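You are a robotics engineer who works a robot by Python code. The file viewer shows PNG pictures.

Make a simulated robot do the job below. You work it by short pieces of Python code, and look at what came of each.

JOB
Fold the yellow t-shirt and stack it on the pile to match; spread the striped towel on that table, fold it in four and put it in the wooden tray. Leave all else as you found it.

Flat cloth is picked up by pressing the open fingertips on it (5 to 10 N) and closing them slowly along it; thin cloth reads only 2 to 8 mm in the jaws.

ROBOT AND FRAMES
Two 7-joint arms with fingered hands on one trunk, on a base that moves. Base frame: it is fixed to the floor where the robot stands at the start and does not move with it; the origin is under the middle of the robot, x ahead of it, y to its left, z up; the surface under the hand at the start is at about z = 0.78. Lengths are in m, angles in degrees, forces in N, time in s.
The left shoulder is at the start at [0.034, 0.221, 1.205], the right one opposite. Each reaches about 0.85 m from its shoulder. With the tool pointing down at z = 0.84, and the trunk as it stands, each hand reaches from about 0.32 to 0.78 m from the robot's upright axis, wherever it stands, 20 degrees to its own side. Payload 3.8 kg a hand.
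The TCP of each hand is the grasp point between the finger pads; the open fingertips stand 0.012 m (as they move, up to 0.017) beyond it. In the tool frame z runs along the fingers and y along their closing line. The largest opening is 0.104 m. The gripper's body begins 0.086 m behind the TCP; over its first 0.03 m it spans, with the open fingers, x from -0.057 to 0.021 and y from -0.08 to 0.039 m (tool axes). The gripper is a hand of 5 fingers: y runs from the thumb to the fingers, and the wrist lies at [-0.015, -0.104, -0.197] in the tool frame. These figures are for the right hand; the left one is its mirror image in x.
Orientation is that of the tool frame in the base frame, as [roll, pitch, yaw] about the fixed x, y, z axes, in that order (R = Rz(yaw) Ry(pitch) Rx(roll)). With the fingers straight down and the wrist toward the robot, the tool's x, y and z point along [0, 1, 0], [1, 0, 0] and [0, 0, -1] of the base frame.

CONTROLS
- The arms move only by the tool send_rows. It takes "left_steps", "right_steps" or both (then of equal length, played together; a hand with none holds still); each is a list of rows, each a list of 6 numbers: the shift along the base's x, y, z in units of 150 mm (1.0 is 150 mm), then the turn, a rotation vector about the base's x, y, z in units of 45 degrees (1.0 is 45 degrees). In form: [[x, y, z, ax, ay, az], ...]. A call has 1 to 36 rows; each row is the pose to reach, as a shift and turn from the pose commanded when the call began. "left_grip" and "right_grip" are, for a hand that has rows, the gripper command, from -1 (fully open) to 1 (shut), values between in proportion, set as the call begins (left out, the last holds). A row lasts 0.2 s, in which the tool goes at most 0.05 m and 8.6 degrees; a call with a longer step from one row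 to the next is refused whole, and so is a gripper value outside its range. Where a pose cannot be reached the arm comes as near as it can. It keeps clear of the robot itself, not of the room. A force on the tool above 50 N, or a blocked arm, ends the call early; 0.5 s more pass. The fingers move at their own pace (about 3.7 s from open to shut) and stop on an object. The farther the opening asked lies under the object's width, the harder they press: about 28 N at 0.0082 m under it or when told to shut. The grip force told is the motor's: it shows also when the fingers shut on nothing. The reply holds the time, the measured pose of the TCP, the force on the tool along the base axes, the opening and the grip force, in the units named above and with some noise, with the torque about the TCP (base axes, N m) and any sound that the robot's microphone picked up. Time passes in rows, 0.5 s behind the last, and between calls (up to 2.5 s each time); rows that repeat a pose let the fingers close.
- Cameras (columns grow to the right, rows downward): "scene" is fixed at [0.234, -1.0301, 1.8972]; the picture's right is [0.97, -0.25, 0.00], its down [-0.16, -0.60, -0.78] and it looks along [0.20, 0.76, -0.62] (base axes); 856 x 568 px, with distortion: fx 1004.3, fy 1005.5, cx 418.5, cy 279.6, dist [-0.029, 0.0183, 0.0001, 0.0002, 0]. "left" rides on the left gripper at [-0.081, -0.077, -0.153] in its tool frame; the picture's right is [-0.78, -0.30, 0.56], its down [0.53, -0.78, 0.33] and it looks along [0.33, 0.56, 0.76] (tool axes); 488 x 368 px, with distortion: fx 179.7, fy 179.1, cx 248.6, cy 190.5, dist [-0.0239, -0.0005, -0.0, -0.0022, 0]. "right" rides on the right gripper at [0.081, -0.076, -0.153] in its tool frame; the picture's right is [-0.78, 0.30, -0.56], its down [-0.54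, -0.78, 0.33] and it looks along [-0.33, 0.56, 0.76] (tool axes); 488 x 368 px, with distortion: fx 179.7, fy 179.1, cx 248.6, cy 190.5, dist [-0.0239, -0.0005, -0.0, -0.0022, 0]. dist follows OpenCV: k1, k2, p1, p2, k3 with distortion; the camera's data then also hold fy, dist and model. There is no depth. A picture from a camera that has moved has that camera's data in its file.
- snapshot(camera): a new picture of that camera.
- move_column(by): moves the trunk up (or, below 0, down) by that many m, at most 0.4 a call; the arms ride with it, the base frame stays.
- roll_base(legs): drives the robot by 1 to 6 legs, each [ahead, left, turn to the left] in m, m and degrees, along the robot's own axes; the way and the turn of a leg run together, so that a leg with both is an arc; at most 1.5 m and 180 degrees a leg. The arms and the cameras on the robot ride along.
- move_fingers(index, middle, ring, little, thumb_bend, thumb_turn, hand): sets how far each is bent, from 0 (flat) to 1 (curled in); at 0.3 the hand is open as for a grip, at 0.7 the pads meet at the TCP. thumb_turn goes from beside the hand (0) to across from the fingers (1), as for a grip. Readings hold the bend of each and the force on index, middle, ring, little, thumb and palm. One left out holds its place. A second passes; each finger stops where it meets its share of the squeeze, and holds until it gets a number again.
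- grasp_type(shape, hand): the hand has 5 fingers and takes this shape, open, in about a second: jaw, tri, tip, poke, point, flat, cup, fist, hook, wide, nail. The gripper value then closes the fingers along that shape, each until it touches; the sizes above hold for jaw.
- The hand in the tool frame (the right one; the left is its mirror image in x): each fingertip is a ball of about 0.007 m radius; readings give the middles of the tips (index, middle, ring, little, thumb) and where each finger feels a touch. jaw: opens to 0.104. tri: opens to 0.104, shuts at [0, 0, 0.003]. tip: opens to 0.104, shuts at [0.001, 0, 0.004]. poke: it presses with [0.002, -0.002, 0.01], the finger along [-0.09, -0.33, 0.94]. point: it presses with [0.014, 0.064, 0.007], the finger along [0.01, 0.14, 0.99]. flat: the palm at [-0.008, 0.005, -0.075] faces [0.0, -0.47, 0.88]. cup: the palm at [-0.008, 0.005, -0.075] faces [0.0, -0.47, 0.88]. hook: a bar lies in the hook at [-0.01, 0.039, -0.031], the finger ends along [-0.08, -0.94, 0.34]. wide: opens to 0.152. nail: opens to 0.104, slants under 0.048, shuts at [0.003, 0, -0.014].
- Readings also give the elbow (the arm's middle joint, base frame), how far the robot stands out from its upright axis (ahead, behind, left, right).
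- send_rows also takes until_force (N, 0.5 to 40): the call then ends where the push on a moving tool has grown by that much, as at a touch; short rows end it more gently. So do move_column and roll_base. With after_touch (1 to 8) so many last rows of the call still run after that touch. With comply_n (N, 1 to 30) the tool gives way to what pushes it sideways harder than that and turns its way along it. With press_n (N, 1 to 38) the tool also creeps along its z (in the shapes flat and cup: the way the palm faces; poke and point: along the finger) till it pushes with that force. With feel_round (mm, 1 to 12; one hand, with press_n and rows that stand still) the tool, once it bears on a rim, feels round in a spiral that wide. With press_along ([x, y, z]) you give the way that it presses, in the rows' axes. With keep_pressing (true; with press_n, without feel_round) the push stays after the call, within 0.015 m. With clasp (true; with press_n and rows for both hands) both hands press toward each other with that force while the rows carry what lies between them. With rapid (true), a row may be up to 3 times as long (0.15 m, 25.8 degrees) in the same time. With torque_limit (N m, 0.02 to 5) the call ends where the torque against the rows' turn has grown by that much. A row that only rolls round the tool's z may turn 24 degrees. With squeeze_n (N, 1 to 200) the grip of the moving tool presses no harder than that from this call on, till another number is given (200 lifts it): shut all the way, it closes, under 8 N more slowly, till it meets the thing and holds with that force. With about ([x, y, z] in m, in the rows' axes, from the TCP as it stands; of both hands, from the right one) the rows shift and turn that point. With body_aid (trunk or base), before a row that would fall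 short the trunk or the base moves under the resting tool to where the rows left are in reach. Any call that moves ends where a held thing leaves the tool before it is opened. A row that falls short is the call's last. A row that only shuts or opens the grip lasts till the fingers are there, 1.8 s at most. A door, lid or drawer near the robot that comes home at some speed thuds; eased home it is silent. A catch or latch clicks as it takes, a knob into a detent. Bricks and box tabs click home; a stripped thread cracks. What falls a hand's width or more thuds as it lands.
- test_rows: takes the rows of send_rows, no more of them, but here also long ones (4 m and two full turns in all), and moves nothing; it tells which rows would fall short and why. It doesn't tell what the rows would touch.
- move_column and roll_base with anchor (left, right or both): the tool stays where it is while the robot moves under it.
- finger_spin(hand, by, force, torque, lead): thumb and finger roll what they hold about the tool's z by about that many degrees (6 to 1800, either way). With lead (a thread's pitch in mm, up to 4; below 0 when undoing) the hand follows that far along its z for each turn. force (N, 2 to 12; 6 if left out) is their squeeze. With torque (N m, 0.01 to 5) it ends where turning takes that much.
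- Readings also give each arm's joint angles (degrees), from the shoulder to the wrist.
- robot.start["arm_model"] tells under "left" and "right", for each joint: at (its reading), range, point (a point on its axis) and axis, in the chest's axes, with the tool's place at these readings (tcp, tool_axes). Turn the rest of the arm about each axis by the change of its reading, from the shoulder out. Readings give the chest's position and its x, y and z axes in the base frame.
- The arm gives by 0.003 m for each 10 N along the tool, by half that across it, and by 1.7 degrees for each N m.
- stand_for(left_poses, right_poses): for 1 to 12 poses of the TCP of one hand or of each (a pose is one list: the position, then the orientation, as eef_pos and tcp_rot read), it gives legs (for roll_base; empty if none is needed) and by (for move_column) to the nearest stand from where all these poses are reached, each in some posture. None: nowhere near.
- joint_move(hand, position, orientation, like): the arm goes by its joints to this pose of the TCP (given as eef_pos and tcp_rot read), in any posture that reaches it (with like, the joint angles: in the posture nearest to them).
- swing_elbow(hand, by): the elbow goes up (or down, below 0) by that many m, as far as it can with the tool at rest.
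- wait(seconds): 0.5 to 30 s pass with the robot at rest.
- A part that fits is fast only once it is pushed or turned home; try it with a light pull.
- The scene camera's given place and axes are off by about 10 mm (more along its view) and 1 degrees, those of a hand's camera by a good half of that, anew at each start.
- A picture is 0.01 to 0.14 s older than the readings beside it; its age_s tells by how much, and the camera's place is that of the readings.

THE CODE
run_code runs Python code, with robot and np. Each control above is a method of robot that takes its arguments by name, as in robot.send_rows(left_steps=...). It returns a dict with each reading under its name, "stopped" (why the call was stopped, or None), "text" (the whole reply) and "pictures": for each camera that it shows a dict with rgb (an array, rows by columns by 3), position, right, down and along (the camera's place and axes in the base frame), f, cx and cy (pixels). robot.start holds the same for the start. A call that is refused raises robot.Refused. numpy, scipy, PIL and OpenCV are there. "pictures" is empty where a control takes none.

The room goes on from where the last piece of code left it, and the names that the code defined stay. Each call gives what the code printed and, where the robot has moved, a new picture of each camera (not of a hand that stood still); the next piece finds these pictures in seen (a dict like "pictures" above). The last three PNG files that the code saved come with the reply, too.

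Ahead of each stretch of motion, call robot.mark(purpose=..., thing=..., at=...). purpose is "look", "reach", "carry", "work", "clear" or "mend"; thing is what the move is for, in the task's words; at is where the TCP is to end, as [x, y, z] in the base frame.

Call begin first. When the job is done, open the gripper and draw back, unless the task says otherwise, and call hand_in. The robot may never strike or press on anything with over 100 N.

Request:
begin()

```text
The code runs in /workdir/runs/start0.
time_s: 0.0
left_eef_pos: [0.37, 0.2674, 0.9208]
left_tcp_rot: [-179.9, 0.2, 89.6]
left_contact_force: [0.0, 0.0, 0.0]
left_torque: [0.0, 0.0, 0.0]
left_opening: 0.1036
left_grip_force: 0.1
left_shape: jaw
left_bend: [0.3, 0.3, 0.3, 0.3, 0.3, 0.97]
left_finger forces: [0.1, 0.0, 0.0, 0.1, 0.0, 0.1]
left_fingertips: [[-0.0064, 0.0584, 0.003], [0.0112, 0.0581, 0.0048], [0.0284, 0.0602, -0.0002], [0.0427, 0.0562, -0.0185], [0.001, -0.0595, 0.0024]]
left_joint angles: [-10.3, 25.5, 10.7, 143.0, 24.4, -90.3, 13.9]
left_elbow: [-0.0061, 0.3521, 0.945]
right_eef_pos: [0.5932, -0.0639, 0.9952]
right_tcp_rot: [-179.8, 0.1, 90.0]
right_contact_force: [0.0, 0.0, 0.0]
right_torque: [0.0, 0.0, 0.0]
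right_opening: 0.1036
right_grip_force: 0.1
right_shape: jaw
right_bend: [0.3, 0.3, 0.3, 0.3, 0.3, 0.97]
right_finger forces: [0.0, 0.2, 0.1, 0.0, 0.0, 0.1]
right_fingertips: [[0.0058, 0.0572, 0.0026], [-0.0108, 0.059, 0.0042], [-0.0284, 0.0586, 0.0004], [-0.0426, 0.0573, -0.0184], [-0.0004, -0.0595, 0.0022]]
right_joint angles: [73.3, 27.2, -64.2, 91.0, 40.3, -83.9, 54.4]
right_elbow: [0.292, -0.331, 1.1171]
trunk travel left (down, up): [-0.28, 0.177]
robot x, y, heading: [-0.0026, 0.0025, 0.0]
stands out: [0.67, 0.32, 0.42, 0.41]
chest position: [-0.0054, 0.0001, 1.2082]
chest axes: [[0.9965, 0.0, -0.0836], [0.0, 1.0, 0.0], [0.0836, 0.0, 0.9965]]
at 0 s; pictures: scene, right, left
```

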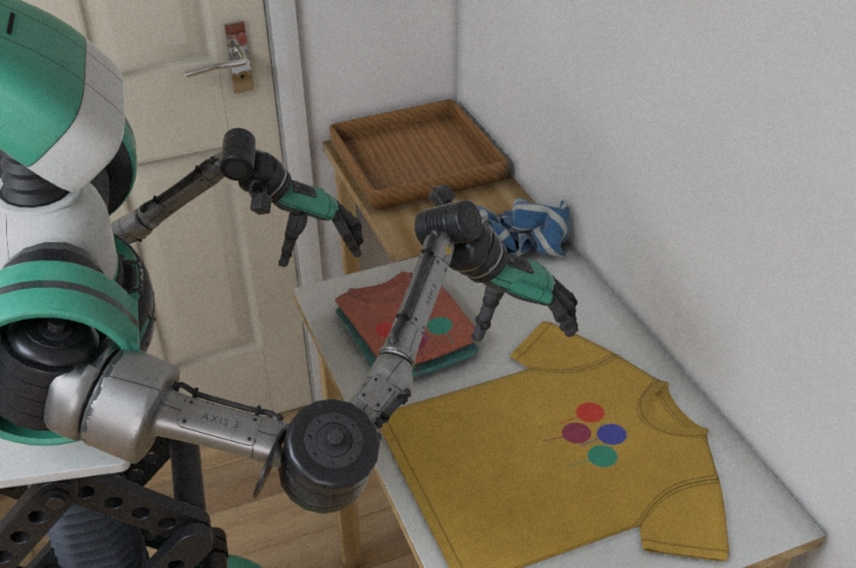

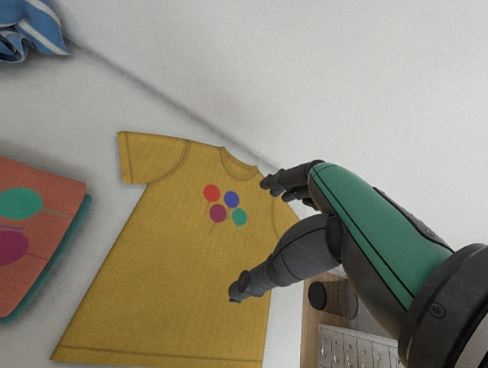

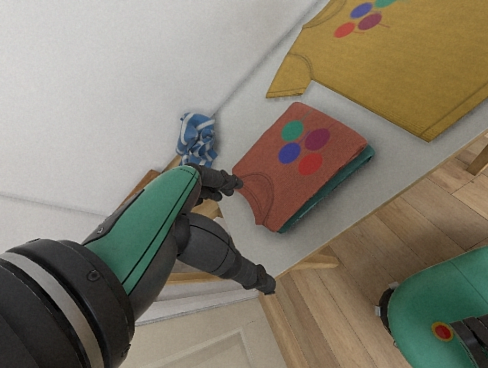

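```python
import cv2, os, json
from PIL import Image
S=robot.start
print(S.keys())
for k,p in S['pictures'].items():
    print(k,{a:(b if a!='rgb' else b.shape) for a,b in p.items()})
    Image.fromarray(p['rgb']).resize((p['rgb'].shape[1]*2,p['rgb'].shape[0]*2),Image.LANCZOS).save(f's0_{k}.png')
print(S['arm_model'])
print(S['text'])
print(os.getcwd(), os.listdir('.'))
```

```text
dict_keys(['stopped', 'text', 'time_s', 'left_eef_pos', 'left_tcp_rot', 'left_contact_force', 'left_torque', 'left_opening', 'left_grip_force', 'left_shape', 'left_bend', 'left_finger forces', 'left_fingertips', 'left_joint angles', 'left_elbow', 'right_eef_pos', 'right_tcp_rot', 'right_contact_force', 'right_torque', 'right_opening', 'right_grip_force', 'right_shape', 'right_bend', 'right_finger forces', 'right_fingertips', 'right_joint angles', 'right_elbow', 'trunk travel left (down, up)', 'robot x, y, heading', 'stands out', 'chest position', 'chest axes', 'pictures', 'arm_model'])
scene {'position': array([ 0.234 , -1.0301,  1.8972]), 'right': array([ 0.9676, -0.2524,  0.    ]), 'down': array([-0.157 , -0.602 , -0.7829]), 'along': array([ 0.1976,  0.7575, -0.6222]), 'f': 1004.3, 'cx': 418.5, 'cy': 279.6, 'fy': 1005.5, 'dist': array([-0.029 ,  0.0183,  0.0001,  0.0002,  0.    ]), 'model': 'radial', 'age_s': 0.098, 'rgb': (568, 856, 3)}
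right {'position': array([0.5176, 0.0173, 1.1491]), 'right': array([ 0.2968, -0.7756,  0.5571]), 'down': array([-0.7784, -0.5344, -0.3292]), 'along': array([ 0.553 , -0.336 , -0.7623]), 'f': 179.7, 'cx': 248.6, 'cy': 190.5, 'fy': 179.1, 'dist': array([-0.0239, -0.0005, -0.    , -0.0022,  0.    ]), 'model': 'radial', 'age_s': 0.086, 'rgb': (368, 488, 3)}
left {'position': array([0.2928, 0.1878, 1.0739]), 'right': array([-0.3025, -0.7759, -0.5535]), 'down': array([-0.7728,  0.5396, -0.3341]), 'along': array([ 0.5579,  0.3267, -0.7629]), 'f': 179.7, 'cx': 248.6, 'cy': 190.5, 'fy': 179.1, 'dist': array([-0.0239, -0.0005, -0.    , -0.0022,  0.    ]), 'model': 'radial', 'age_s': 0.094, 'rgb': (368, 488, 3)}
{'left': {'at': [-10.32, 25.5, 10.69, 142.98, 24.37, -90.31, 13.9], 'range': [[-66.0, 170.0], [-23.0, 147.0], [-147.0, 147.0], [2.0, 144.0], [-164.0, 164.0], [-115.0, 115.0], [-172.0, 172.0]], 'point': [[0.0398, 0.152, 0.0002], [0.0398, 0.2211, 0.0003], [0.0256, 0.2588, -0.0775], [0.0216, 0.3517, -0.2619], [0.1174, 0.3379, -0.2118], [0.2779, 0.2837, -0.0667], [0.3145, 0.2833, -0.1078]], 'axis': [[0.0, -1.0, 0.0], [0.9838, 0.0, -0.179], [0.1616, -0.4305, 0.888], [0.1068, -0.8869, -0.4494], [-0.7197, 0.243, -0.6504], [-0.1858, -0.97, -0.1568], [-0.6652, 0.0067, 0.7467]], 'slides': [False, False, False, False, False, False, False], 'tcp': [0.3981, 0.2673, -0.2547], 'tool_axes': [[0.0065, 1.0, -0.0032], [0.9966, -0.0063, 0.0819], [0.0819, -0.0037, -0.9966]]}, 'right': {'at': [73.29, 27.2, -64.2, 91.05, 40.25, -83.89, 54.4], 'range': [[-66.0, 170.0], [-23.0, 147.0], [-147.0, 147.0], [2.0, 144.0], [-164.0, 164.0], [-115.0, 115.0], [-172.0, 172.0]], 'point': [[0.0398, -0.1521, 0.0002], [0.0398, -0.2211, 0.0002], [0.1144, -0.2612, -0.0222], [0.3039, -0.3309, -0.0656], [0.3822, -0.2591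, -0.0412], [0.4945, -0.0787, 0.0265], [0.531, -0.0787, -0.0147]], 'axis': [[0.0, -1.0, 0.0], [-0.2874, 0.0, -0.9578], [0.8519, -0.4571, -0.2556], [0.0682, -0.3871, 0.9195], [0.5036, 0.809, 0.3032], [0.6086, -0.5813, 0.5402], [0.6634, -0.0009, -0.7483]], 'slides': [False, False, False, False, False, False, False], 'tcp': [0.6143, -0.0639, -0.1619], 'tool_axes': [[-0.0003, 1.0, -0.0014], [0.9968, 0.0004, 0.0795], [0.0795, -0.0014, -0.9968]]}}
time_s: 0.0
left_eef_pos: [0.37, 0.2674, 0.9208]
left_tcp_rot: [-179.9, 0.2, 89.6]
left_contact_force: [0.0, 0.0, 0.0]
left_torque: [0.0, 0.0, 0.0]
left_opening: 0.1036
left_grip_force: 0.1
left_shape: jaw
left_bend: [0.3, 0.3, 0.3, 0.3, 0.3, 0.97]
left_finger forces: [0.1, 0.0, 0.0, 0.1, 0.0, 0.1]
left_fingertips: [[-0.0064, 0.0584, 0.003], [0.0112, 0.0581, 0.0048], [0.0284, 0.0602, -0.0002], [0.0427, 0.0562, -0.0185], [0.001, -0.0595, 0.0024]]
left_joint angles: [-10.3, 25.5, 10.7, 143.0, 24.4, -90.3, 13.9]
left_elbow: [-0.0061, 0.3521, 0.945]
right_eef_pos: [0.5932, -0.0639, 0.9952]
right_tcp_rot: [-179.8, 0.1, 90.0]
right_contact_force: [0.0, 0.0, 0.0]
right_torque: [0.0, 0.0, 0.0]
right_opening: 0.1036
right_grip_force: 0.1
right_shape: jaw
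right_bend: [0.3, 0.3, 0.3, 0.3, 0.3, 0.97]
right_finger forces: [0.0, 0.2, 0.1, 0.0, 0.0, 0.1]
right_fingertips: [[0.0058, 0.0572, 0.0026], [-0.0108, 0.059, 0.0042], [-0.0284, 0.0586, 0.0004], [-0.0426, 0.0573, -0.0184], [-0.0004, -0.0595, 0.0022]]
right_joint angles: [73.3, 27.2, -64.2, 91.0, 40.3, -83.9, 54.4]
right_elbow: [0.292, -0.331, 1.1171]
trunk travel left (down, up): [-0.28, 0.177]
robot x, y, heading: [-0.0026, 0.0025, 0.0]
stands out: [0.67, 0.32, 0.42, 0.41]
chest position: [-0.0054, 0.0001, 1.2082]
chest axes: [[0.9965, 0.0, -0.0836], [0.0, 1.0, 0.0], [0.0836, 0.0, 0.9965]]
/workdir/runs/start0 ['now.json', '.link', '.new', '.mark', 's0_right.png', '.shown', 's0_scene.png', 'printed.txt', 'pics', 's0_left.png']
at 0 s; pictures: s0_scene.png, s0_right.png, s0_left.png
```

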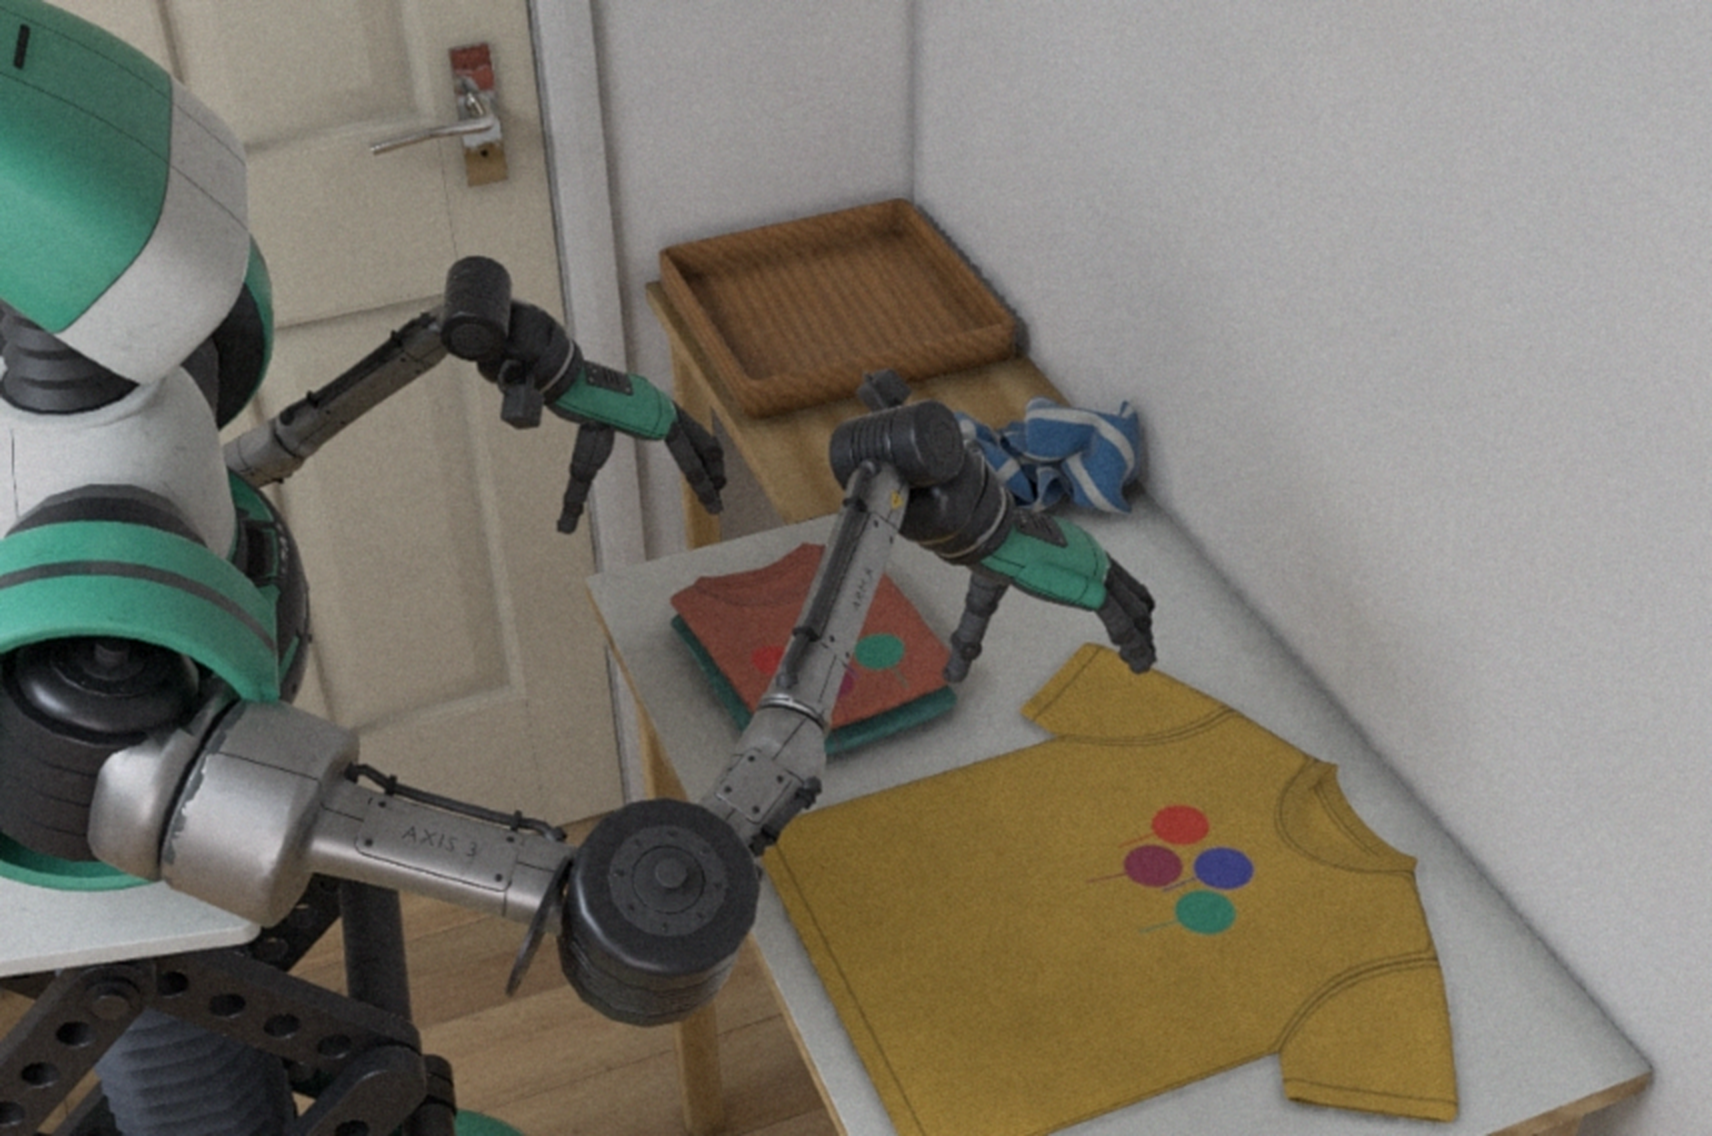

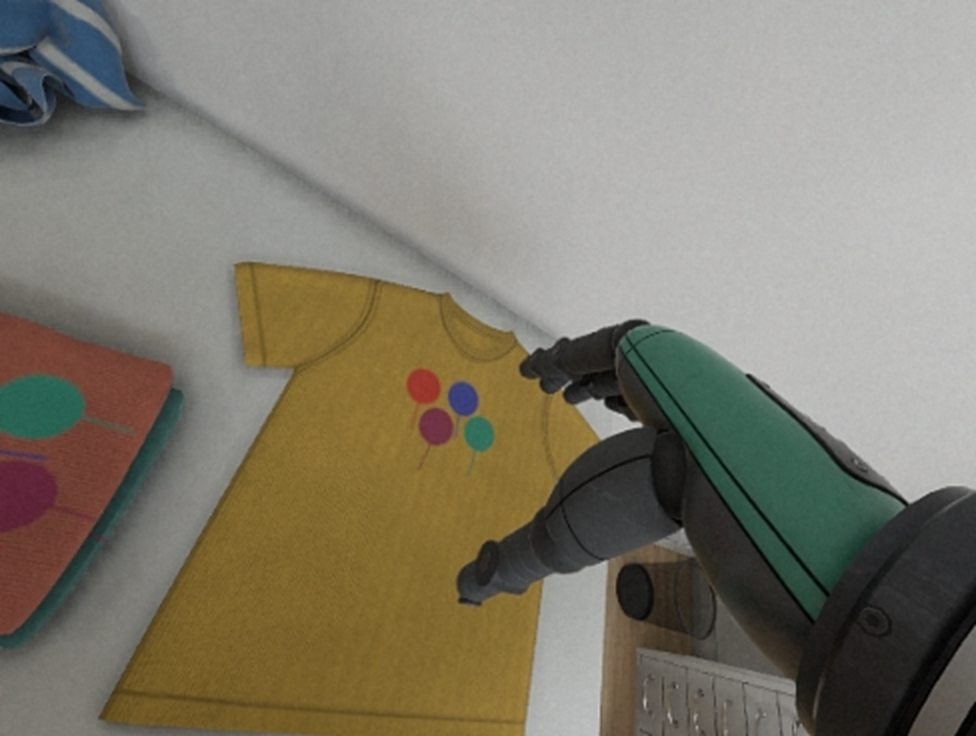

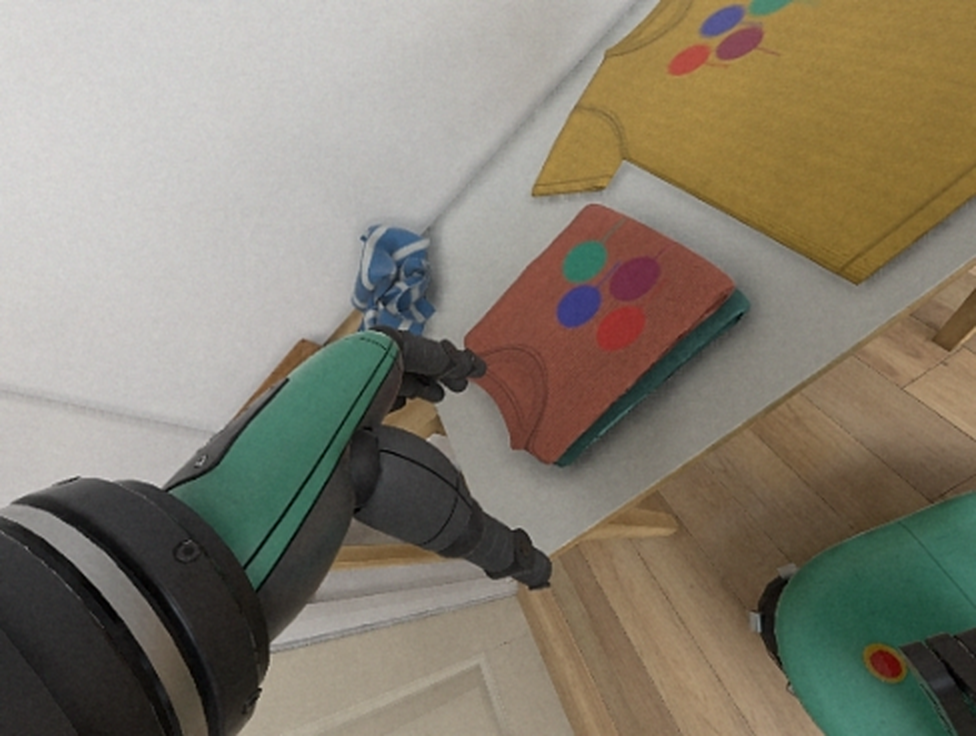

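```python
from scipy.spatial.transform import Rotation as Rot
def camR(p): return np.array([p['right'],p['down'],p['along']])
def Kmat(p): return np.array([[p['f'],0,p['cx']],[0,p.get('fy',p['f']),p['cy']],[0,0,1.]])
def ray(p,uv):
    uv=np.array(uv,float).reshape(-1,1,2)
    n=cv2.undistortPoints(uv,Kmat(p),np.array(p['dist'],float)).reshape(-1,2)
    d=np.c_[n,np.ones(len(n))]@camR(p)
    return d/np.linalg.norm(d,axis=1,keepdims=True)
def hit(p,uv,z=0.78):
    d=ray(p,uv); o=np.array(p['position'])
    t=(z-o[2])/d[:,2]
    r=o+t[:,None]*d
    return r[0] if len(r)==1 else r
def proj(p,X):
    X=np.array(X,float).reshape(-1,3)
    c=(X-np.array(p['position']))@camR(p).T
    zc=np.where(c[:,2]>1e-3,c[:,2],np.nan)
    x=c[:,0]/zc;y=c[:,1]/zc
    k1,k2,p1,p2,k3=p['dist']
    r2=x*x+y*y
    rad=1+k1*r2+k2*r2*r2+k3*r2**3
    xd=x*rad+2*p1*x*y+p2*(r2+2*x*x); yd=y*rad+p1*(r2+2*y*y)+2*p2*x*y
    u=p['f']*xd+p['cx']; v=p.get('fy',p['f'])*yd+p['cy']
    bad=~(r2<5)
    u[bad]=-1e4;v[bad]=-1e4
    return np.c_[u,v]
def tri(obs):
    A=np.zeros((3,3));b=np.zeros(3)
    for p,uv in obs:
        d=ray(p,uv)[0];M=np.eye(3)-np.outer(d,d);A+=M;b+=M@np.array(p['position'])
    X=np.linalg.solve(A,b)
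    res=[np.linalg.norm(np.cross(ray(p,uv)[0],X-np.array(p['position']))) for p,uv in obs]
    return X,np.round(res,4)
def ortho(p,z=0.78,xr=(0.25,1.1),yr=(-0.7,0.9),s=800,grid=0.1,name=None):
    # picture: up = +x, left = +y
    H=int((xr[1]-xr[0])*s);W=int((yr[1]-yr[0])*s)
    xs=xr[1]-(np.arange(H)+.5)/s; ys=yr[1]-(np.arange(W)+.5)/s
    XX,YY=np.meshgrid(xs,ys,indexing='ij')
    uv=proj(p,np.c_[XX.ravel(),YY.ravel(),np.full(XX.size,z)]).astype(np.float32)
    im=cv2.remap(p['rgb'],uv[:,0].reshape(H,W),uv[:,1].reshape(H,W),cv2.INTER_CUBIC)
    im=np.ascontiguousarray(im)
    if grid:
        ov=im.copy()
        for x in np.arange(np.ceil(xr[0]/grid-1e-6)*grid,xr[1],grid):
            r=int((xr[1]-x)*s);cv2.line(ov,(0,r),(W,r),(255,255,255),1);cv2.putText(im,f'{x:.2f}',(2,r-2),0,0.45,(255,0,0),1);cv2.putText(ov,f'{x:.2f}',(2,r-2),0,0.45,(255,0,0),1)
        for y in np.arange(np.ceil(yr[0]/grid-1e-6)*grid,yr[1],grid):
            c=int((yr[1]-y)*s);cv2.line(ov,(c,0),(c,H),(255,255,255),1);cv2.putText(im,f'{y:.2f}',(c+2,12),0,0.45,(255,0,0),1);cv2.putText(ov,f'{y:.2f}',(c+2,12),0,0.45,(255,0,0),1)
        im=cv2.addWeighted(im,0.65,ov,0.35,0)
    if name: Image.fromarray(im).save(name)
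    return im
P0=S['pictures']
for k in P0: ortho(P0[k],name=f'o_{k}.png',yr=(-0.7,1.2),s=750)
```

```text
at 0 s; pictures: o_scene.png, o_right.png, o_left.png
```

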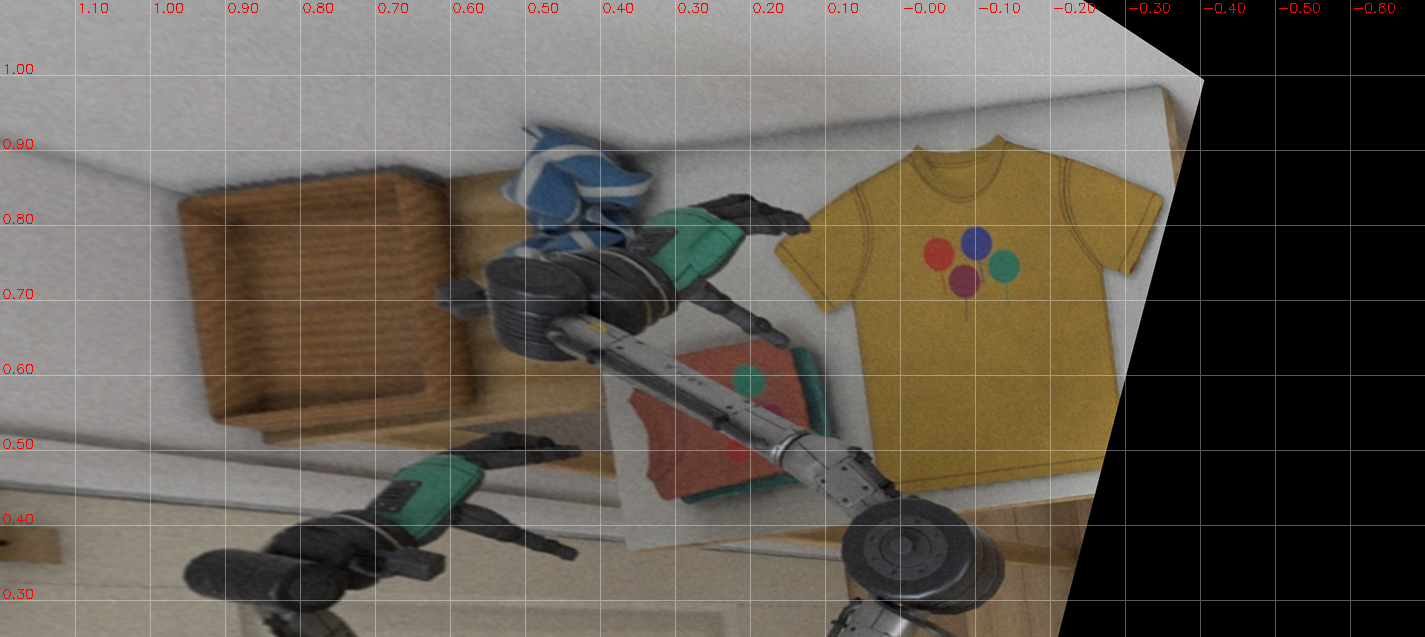

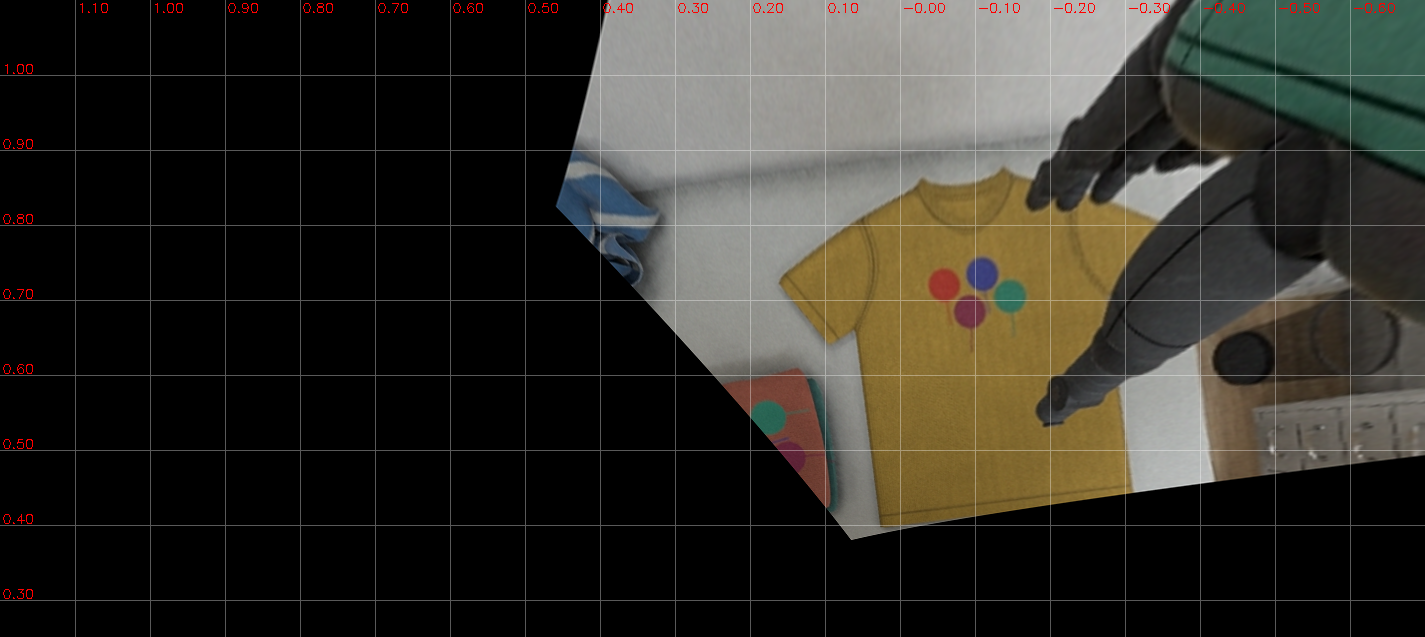

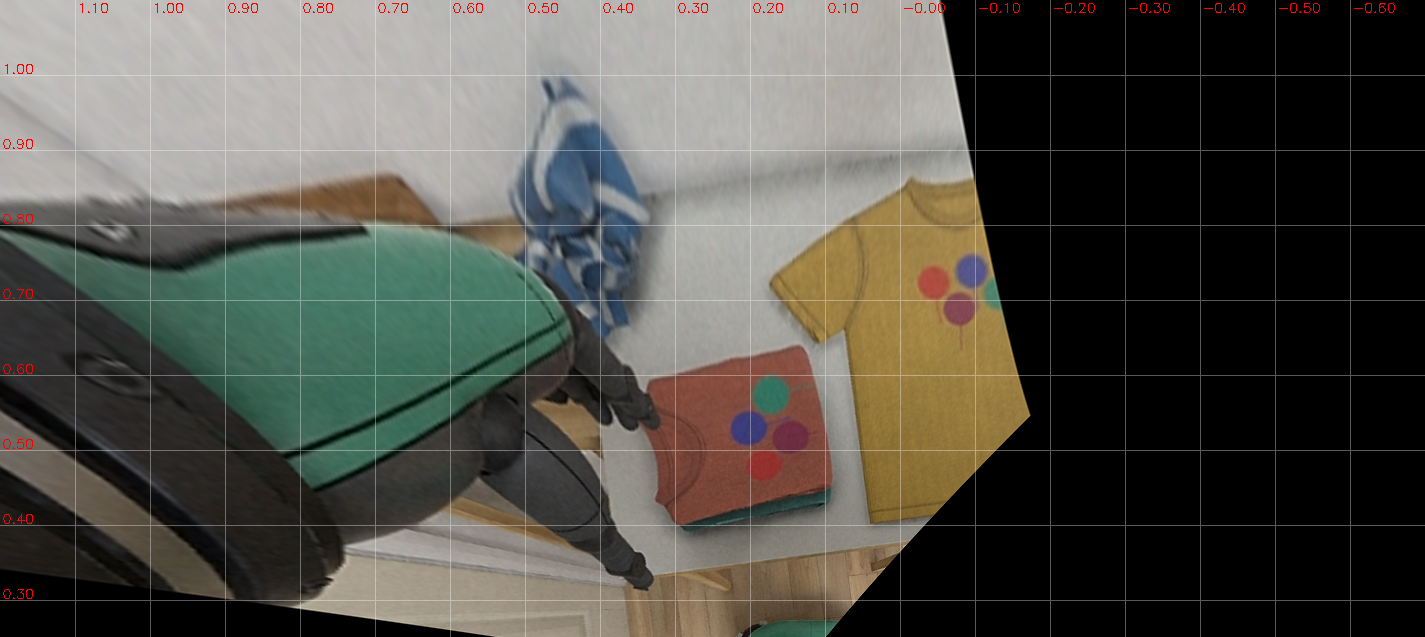

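```python
print(os.cpu_count())
def snap(cam,n=4):
    ims=[]
    for i in range(n):
        r=robot.snapshot(camera=cam); p=r['pictures'][cam]; ims.append(p['rgb'].astype(np.float32))
    p=dict(p); p['rgb']=np.clip(np.mean(ims,0)+.5,0,255).astype(np.uint8); return p
def crop(p,box,k=4,name=None,gain=1.0,ticks=20):
    x0,y0,x1,y1=box
    im=cv2.resize(p['rgb'][y0:y1,x0:x1],None,fx=k,fy=k,interpolation=cv2.INTER_CUBIC)
    im=np.clip(im.astype(float)*gain,0,255).astype(np.uint8)
    if ticks:
        for u in range((x0//ticks+1)*ticks,x1,ticks):
            c=int((u-x0+.5)*k);cv2.line(im,(c,0),(c,8),(255,0,0),1);cv2.putText(im,str(u),(c-12,20),0,0.4,(255,0,0),1)
        for v in range((y0//ticks+1)*ticks,y1,ticks):
            c=int((v-y0+.5)*k);cv2.line(im,(0,c),(8,c),(255,0,0),1);cv2.putText(im,str(v),(10,c+4),0,0.4,(255,0,0),1)
    if name: Image.fromarray(im).save(name)
    return im
A0={k:snap(k,8) for k in ['scene','left','right']}
crop(A0['scene'],(300,170,620,400),5,'c1.png',1.4)
crop(A0['left'],(160,80,400,260),6,'c2.png',1.3)
crop(A0['right'],(0,0,320,368),4,'c3.png',1.3)
```

```text
2
at 0 s; pictures: c1.png, c2.png, c3.png
```

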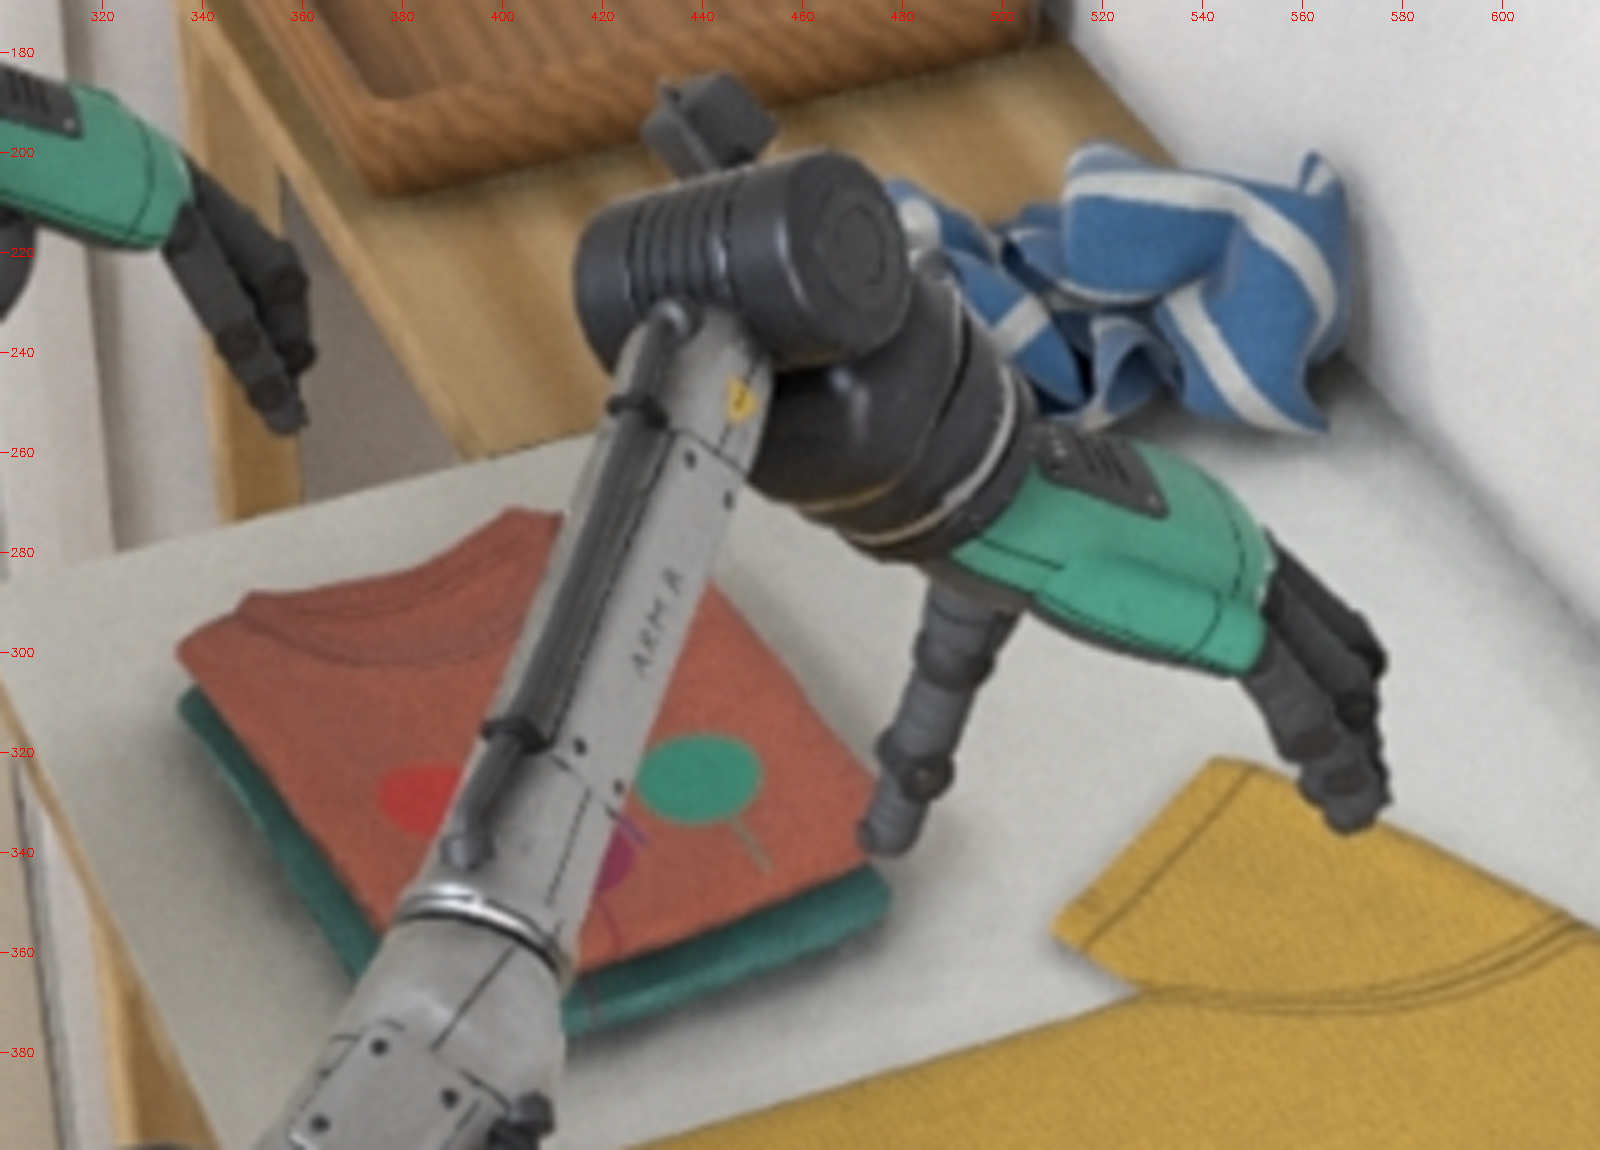

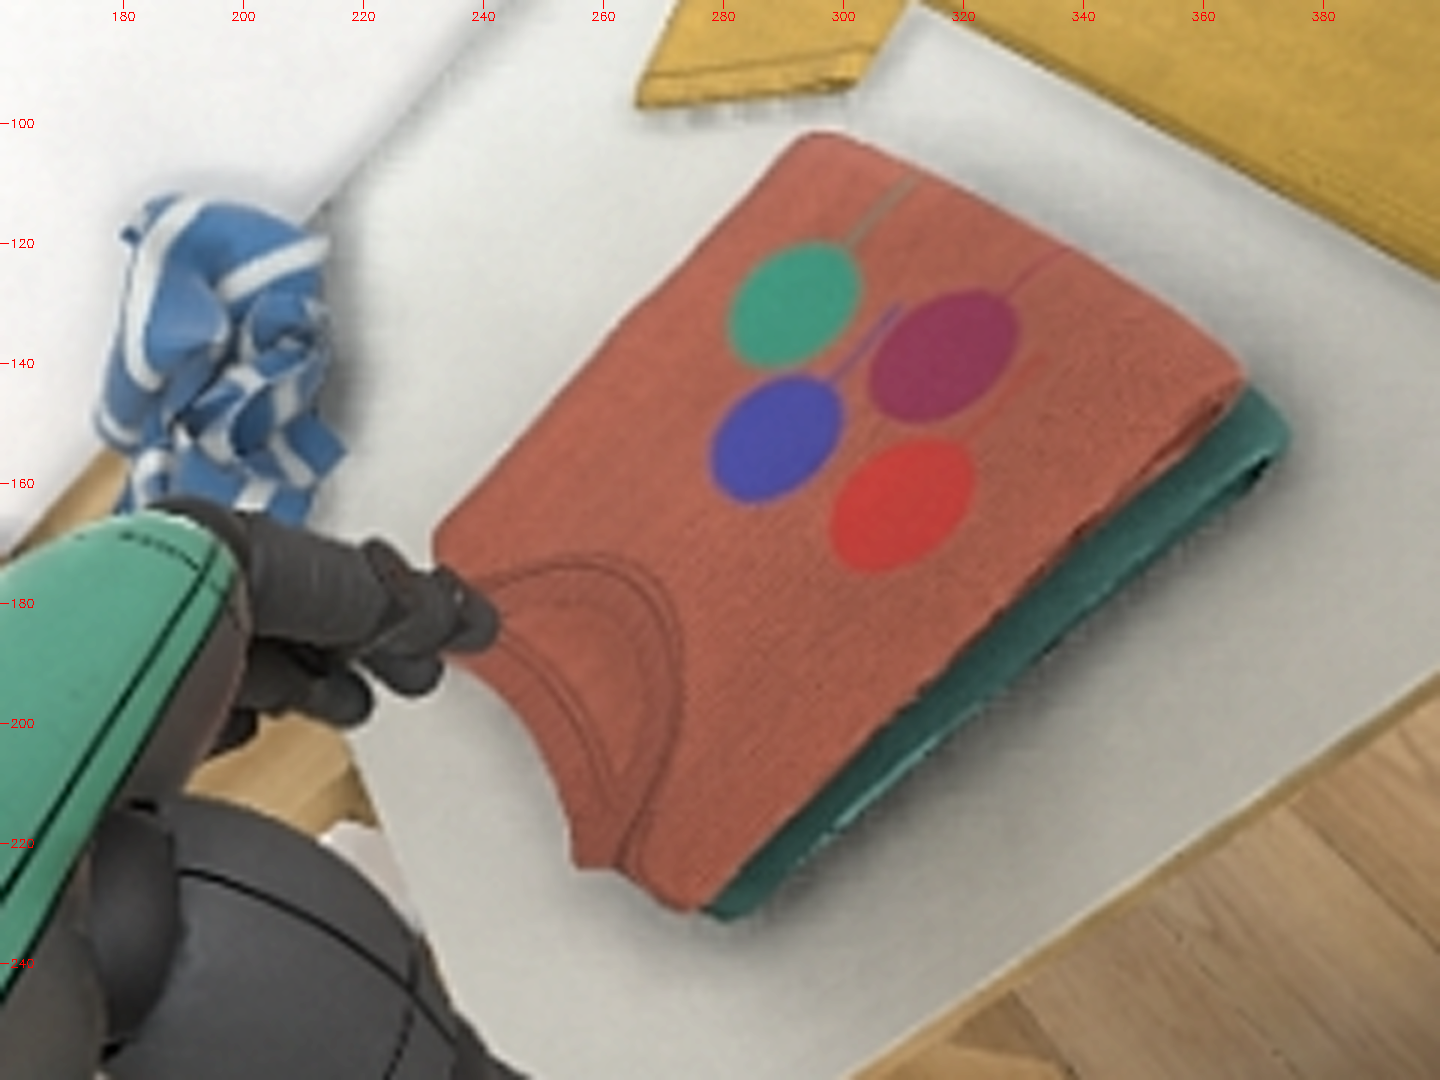

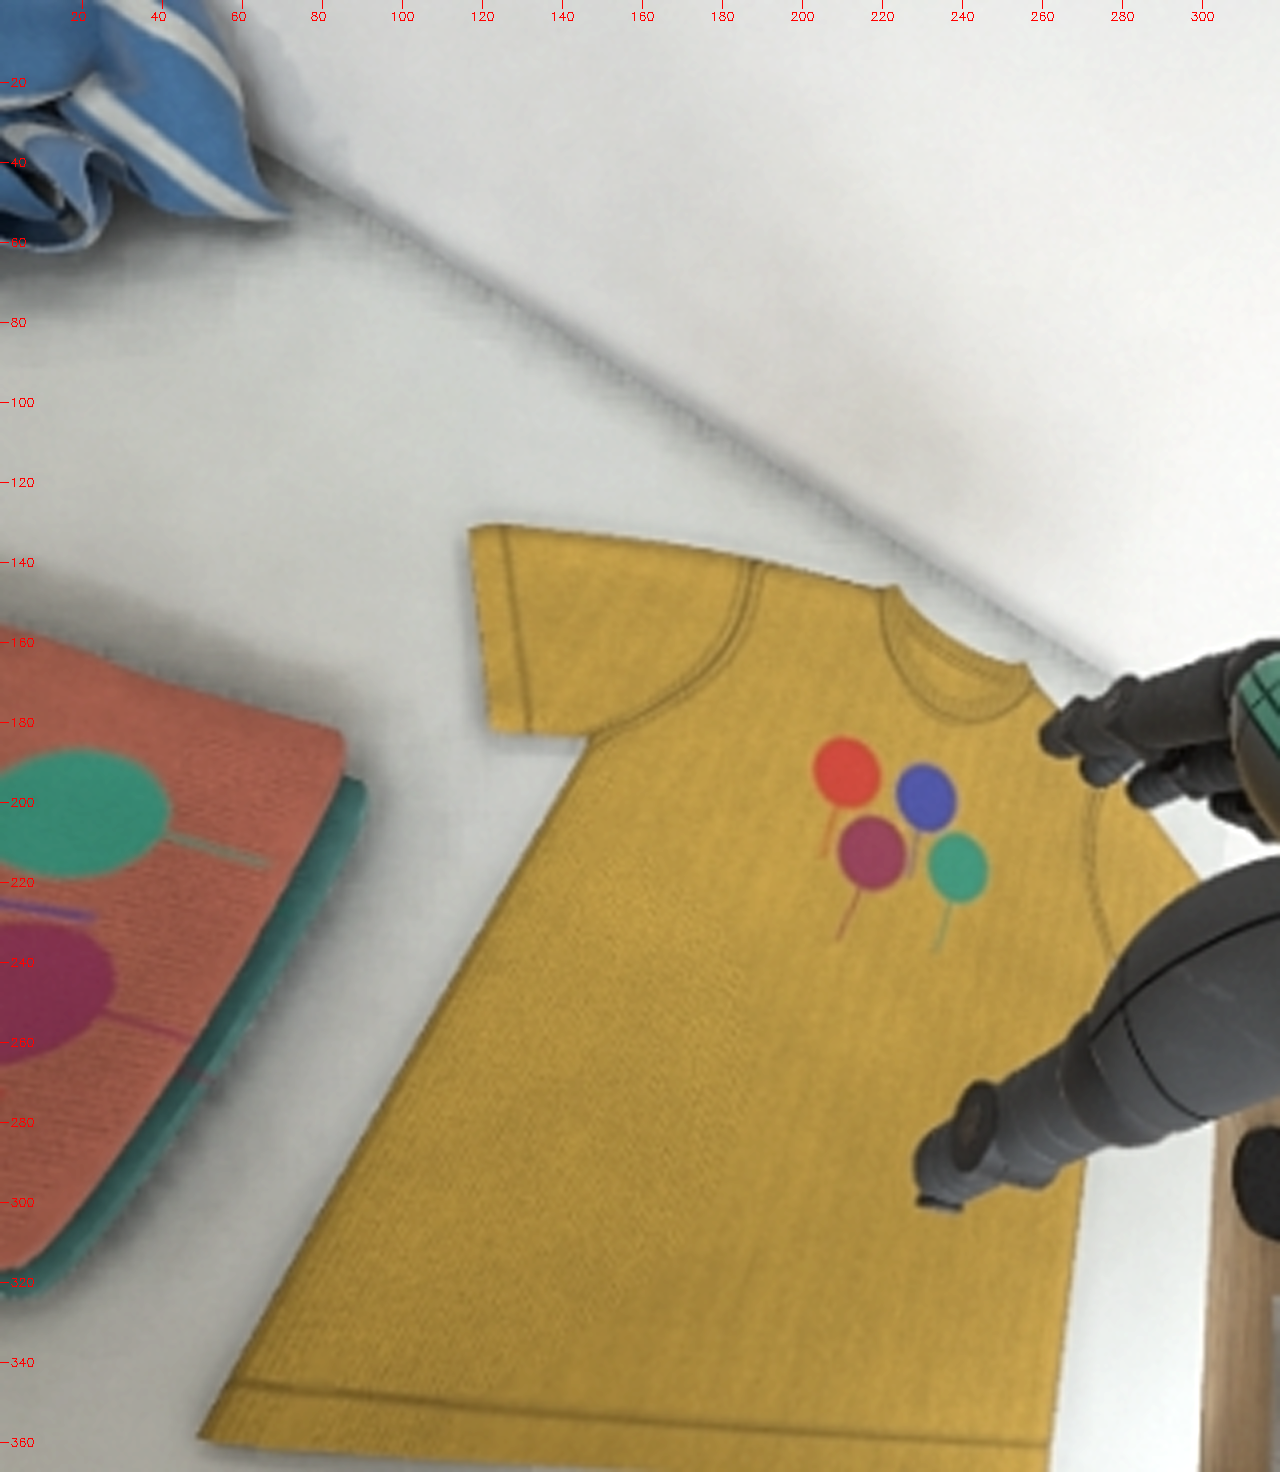

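```python
from scipy import ndimage as ndi
def blob(p,uv,thr=28):
    im=cv2.GaussianBlur(p['rgb'],(0,0),0.6).astype(float)
    u,v=int(round(uv[0])),int(round(uv[1]))
    c=im[v-1:v+2,u-1:u+2].reshape(-1,3).mean(0)
    m=np.linalg.norm(im-c,axis=2)<thr
    l,_=ndi.label(m); mm=l==l[v,u]
    mm=ndi.binary_opening(mm,iterations=2)
    vv,uu=np.nonzero(mm); return (round(uu.mean(),2),round(vv.mean(),2),len(uu))
g={'scene':{'yr':(590,412),'yb':(612,434),'yp':(576,433),'yg':(602,456),'pg':(439,325)},
   'right':{'yr':(211,192),'yb':(231,198),'yp':(217,212),'yg':(238,216),'pg':(18,202)},
   'left':{'yr':(344,30),'yb':(361,10),'yp':(369,21),'pg':(291,130),'pb':(288,152),'pp':(316,138),'pr':(309,163)}}
for c in g:
    for k,uv in g[c].items(): print(c,k,blob(A0[c],uv))
crop(A0['scene'],(490,300,856,568),4,'c1.png',1.4)
crop(A0['left'],(240,0,488,170),6,'c2.png',1.3)
crop(A0['scene'],(300,80,600,300),5,'c3.png',1.4)
```

```text
scene yr (np.float64(589.72), np.float64(412.07), 439)
scene yb (np.float64(611.31), np.float64(433.87), 421)
scene yp (np.float64(576.03), np.float64(432.54), 466)
scene yg (np.float64(602.05), np.float64(455.53), 456)
scene pg (np.float64(439.14), np.float64(325.25), 311)
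right yr (np.float64(211.34), np.float64(192.83), 222)
right yb (np.float64(231.24), np.float64(199.03), 151)
right yp (np.float64(217.51), np.float64(212.85), 232)
right yg (np.float64(239.11), np.float64(216.38), 160)
right pg (np.float64(18.93), np.float64(203.04), 1037)
left yr (np.float64(344.14), np.float64(29.7), 194)
left yb (np.float64(360.93), np.float64(10.05), 153)
left yp (np.float64(369.29), np.float64(21.43), 244)
left pg (np.float64(291.93), np.float64(130.41), 281)
left pb (np.float64(288.89), np.float64(152.62), 293)
left pp (np.float64(318.18), np.float64(139.07), 572)
left pr (np.float64(309.89), np.float64(163.47), 477)
at 0 s; pictures: c1.png, c2.png, c3.png
```

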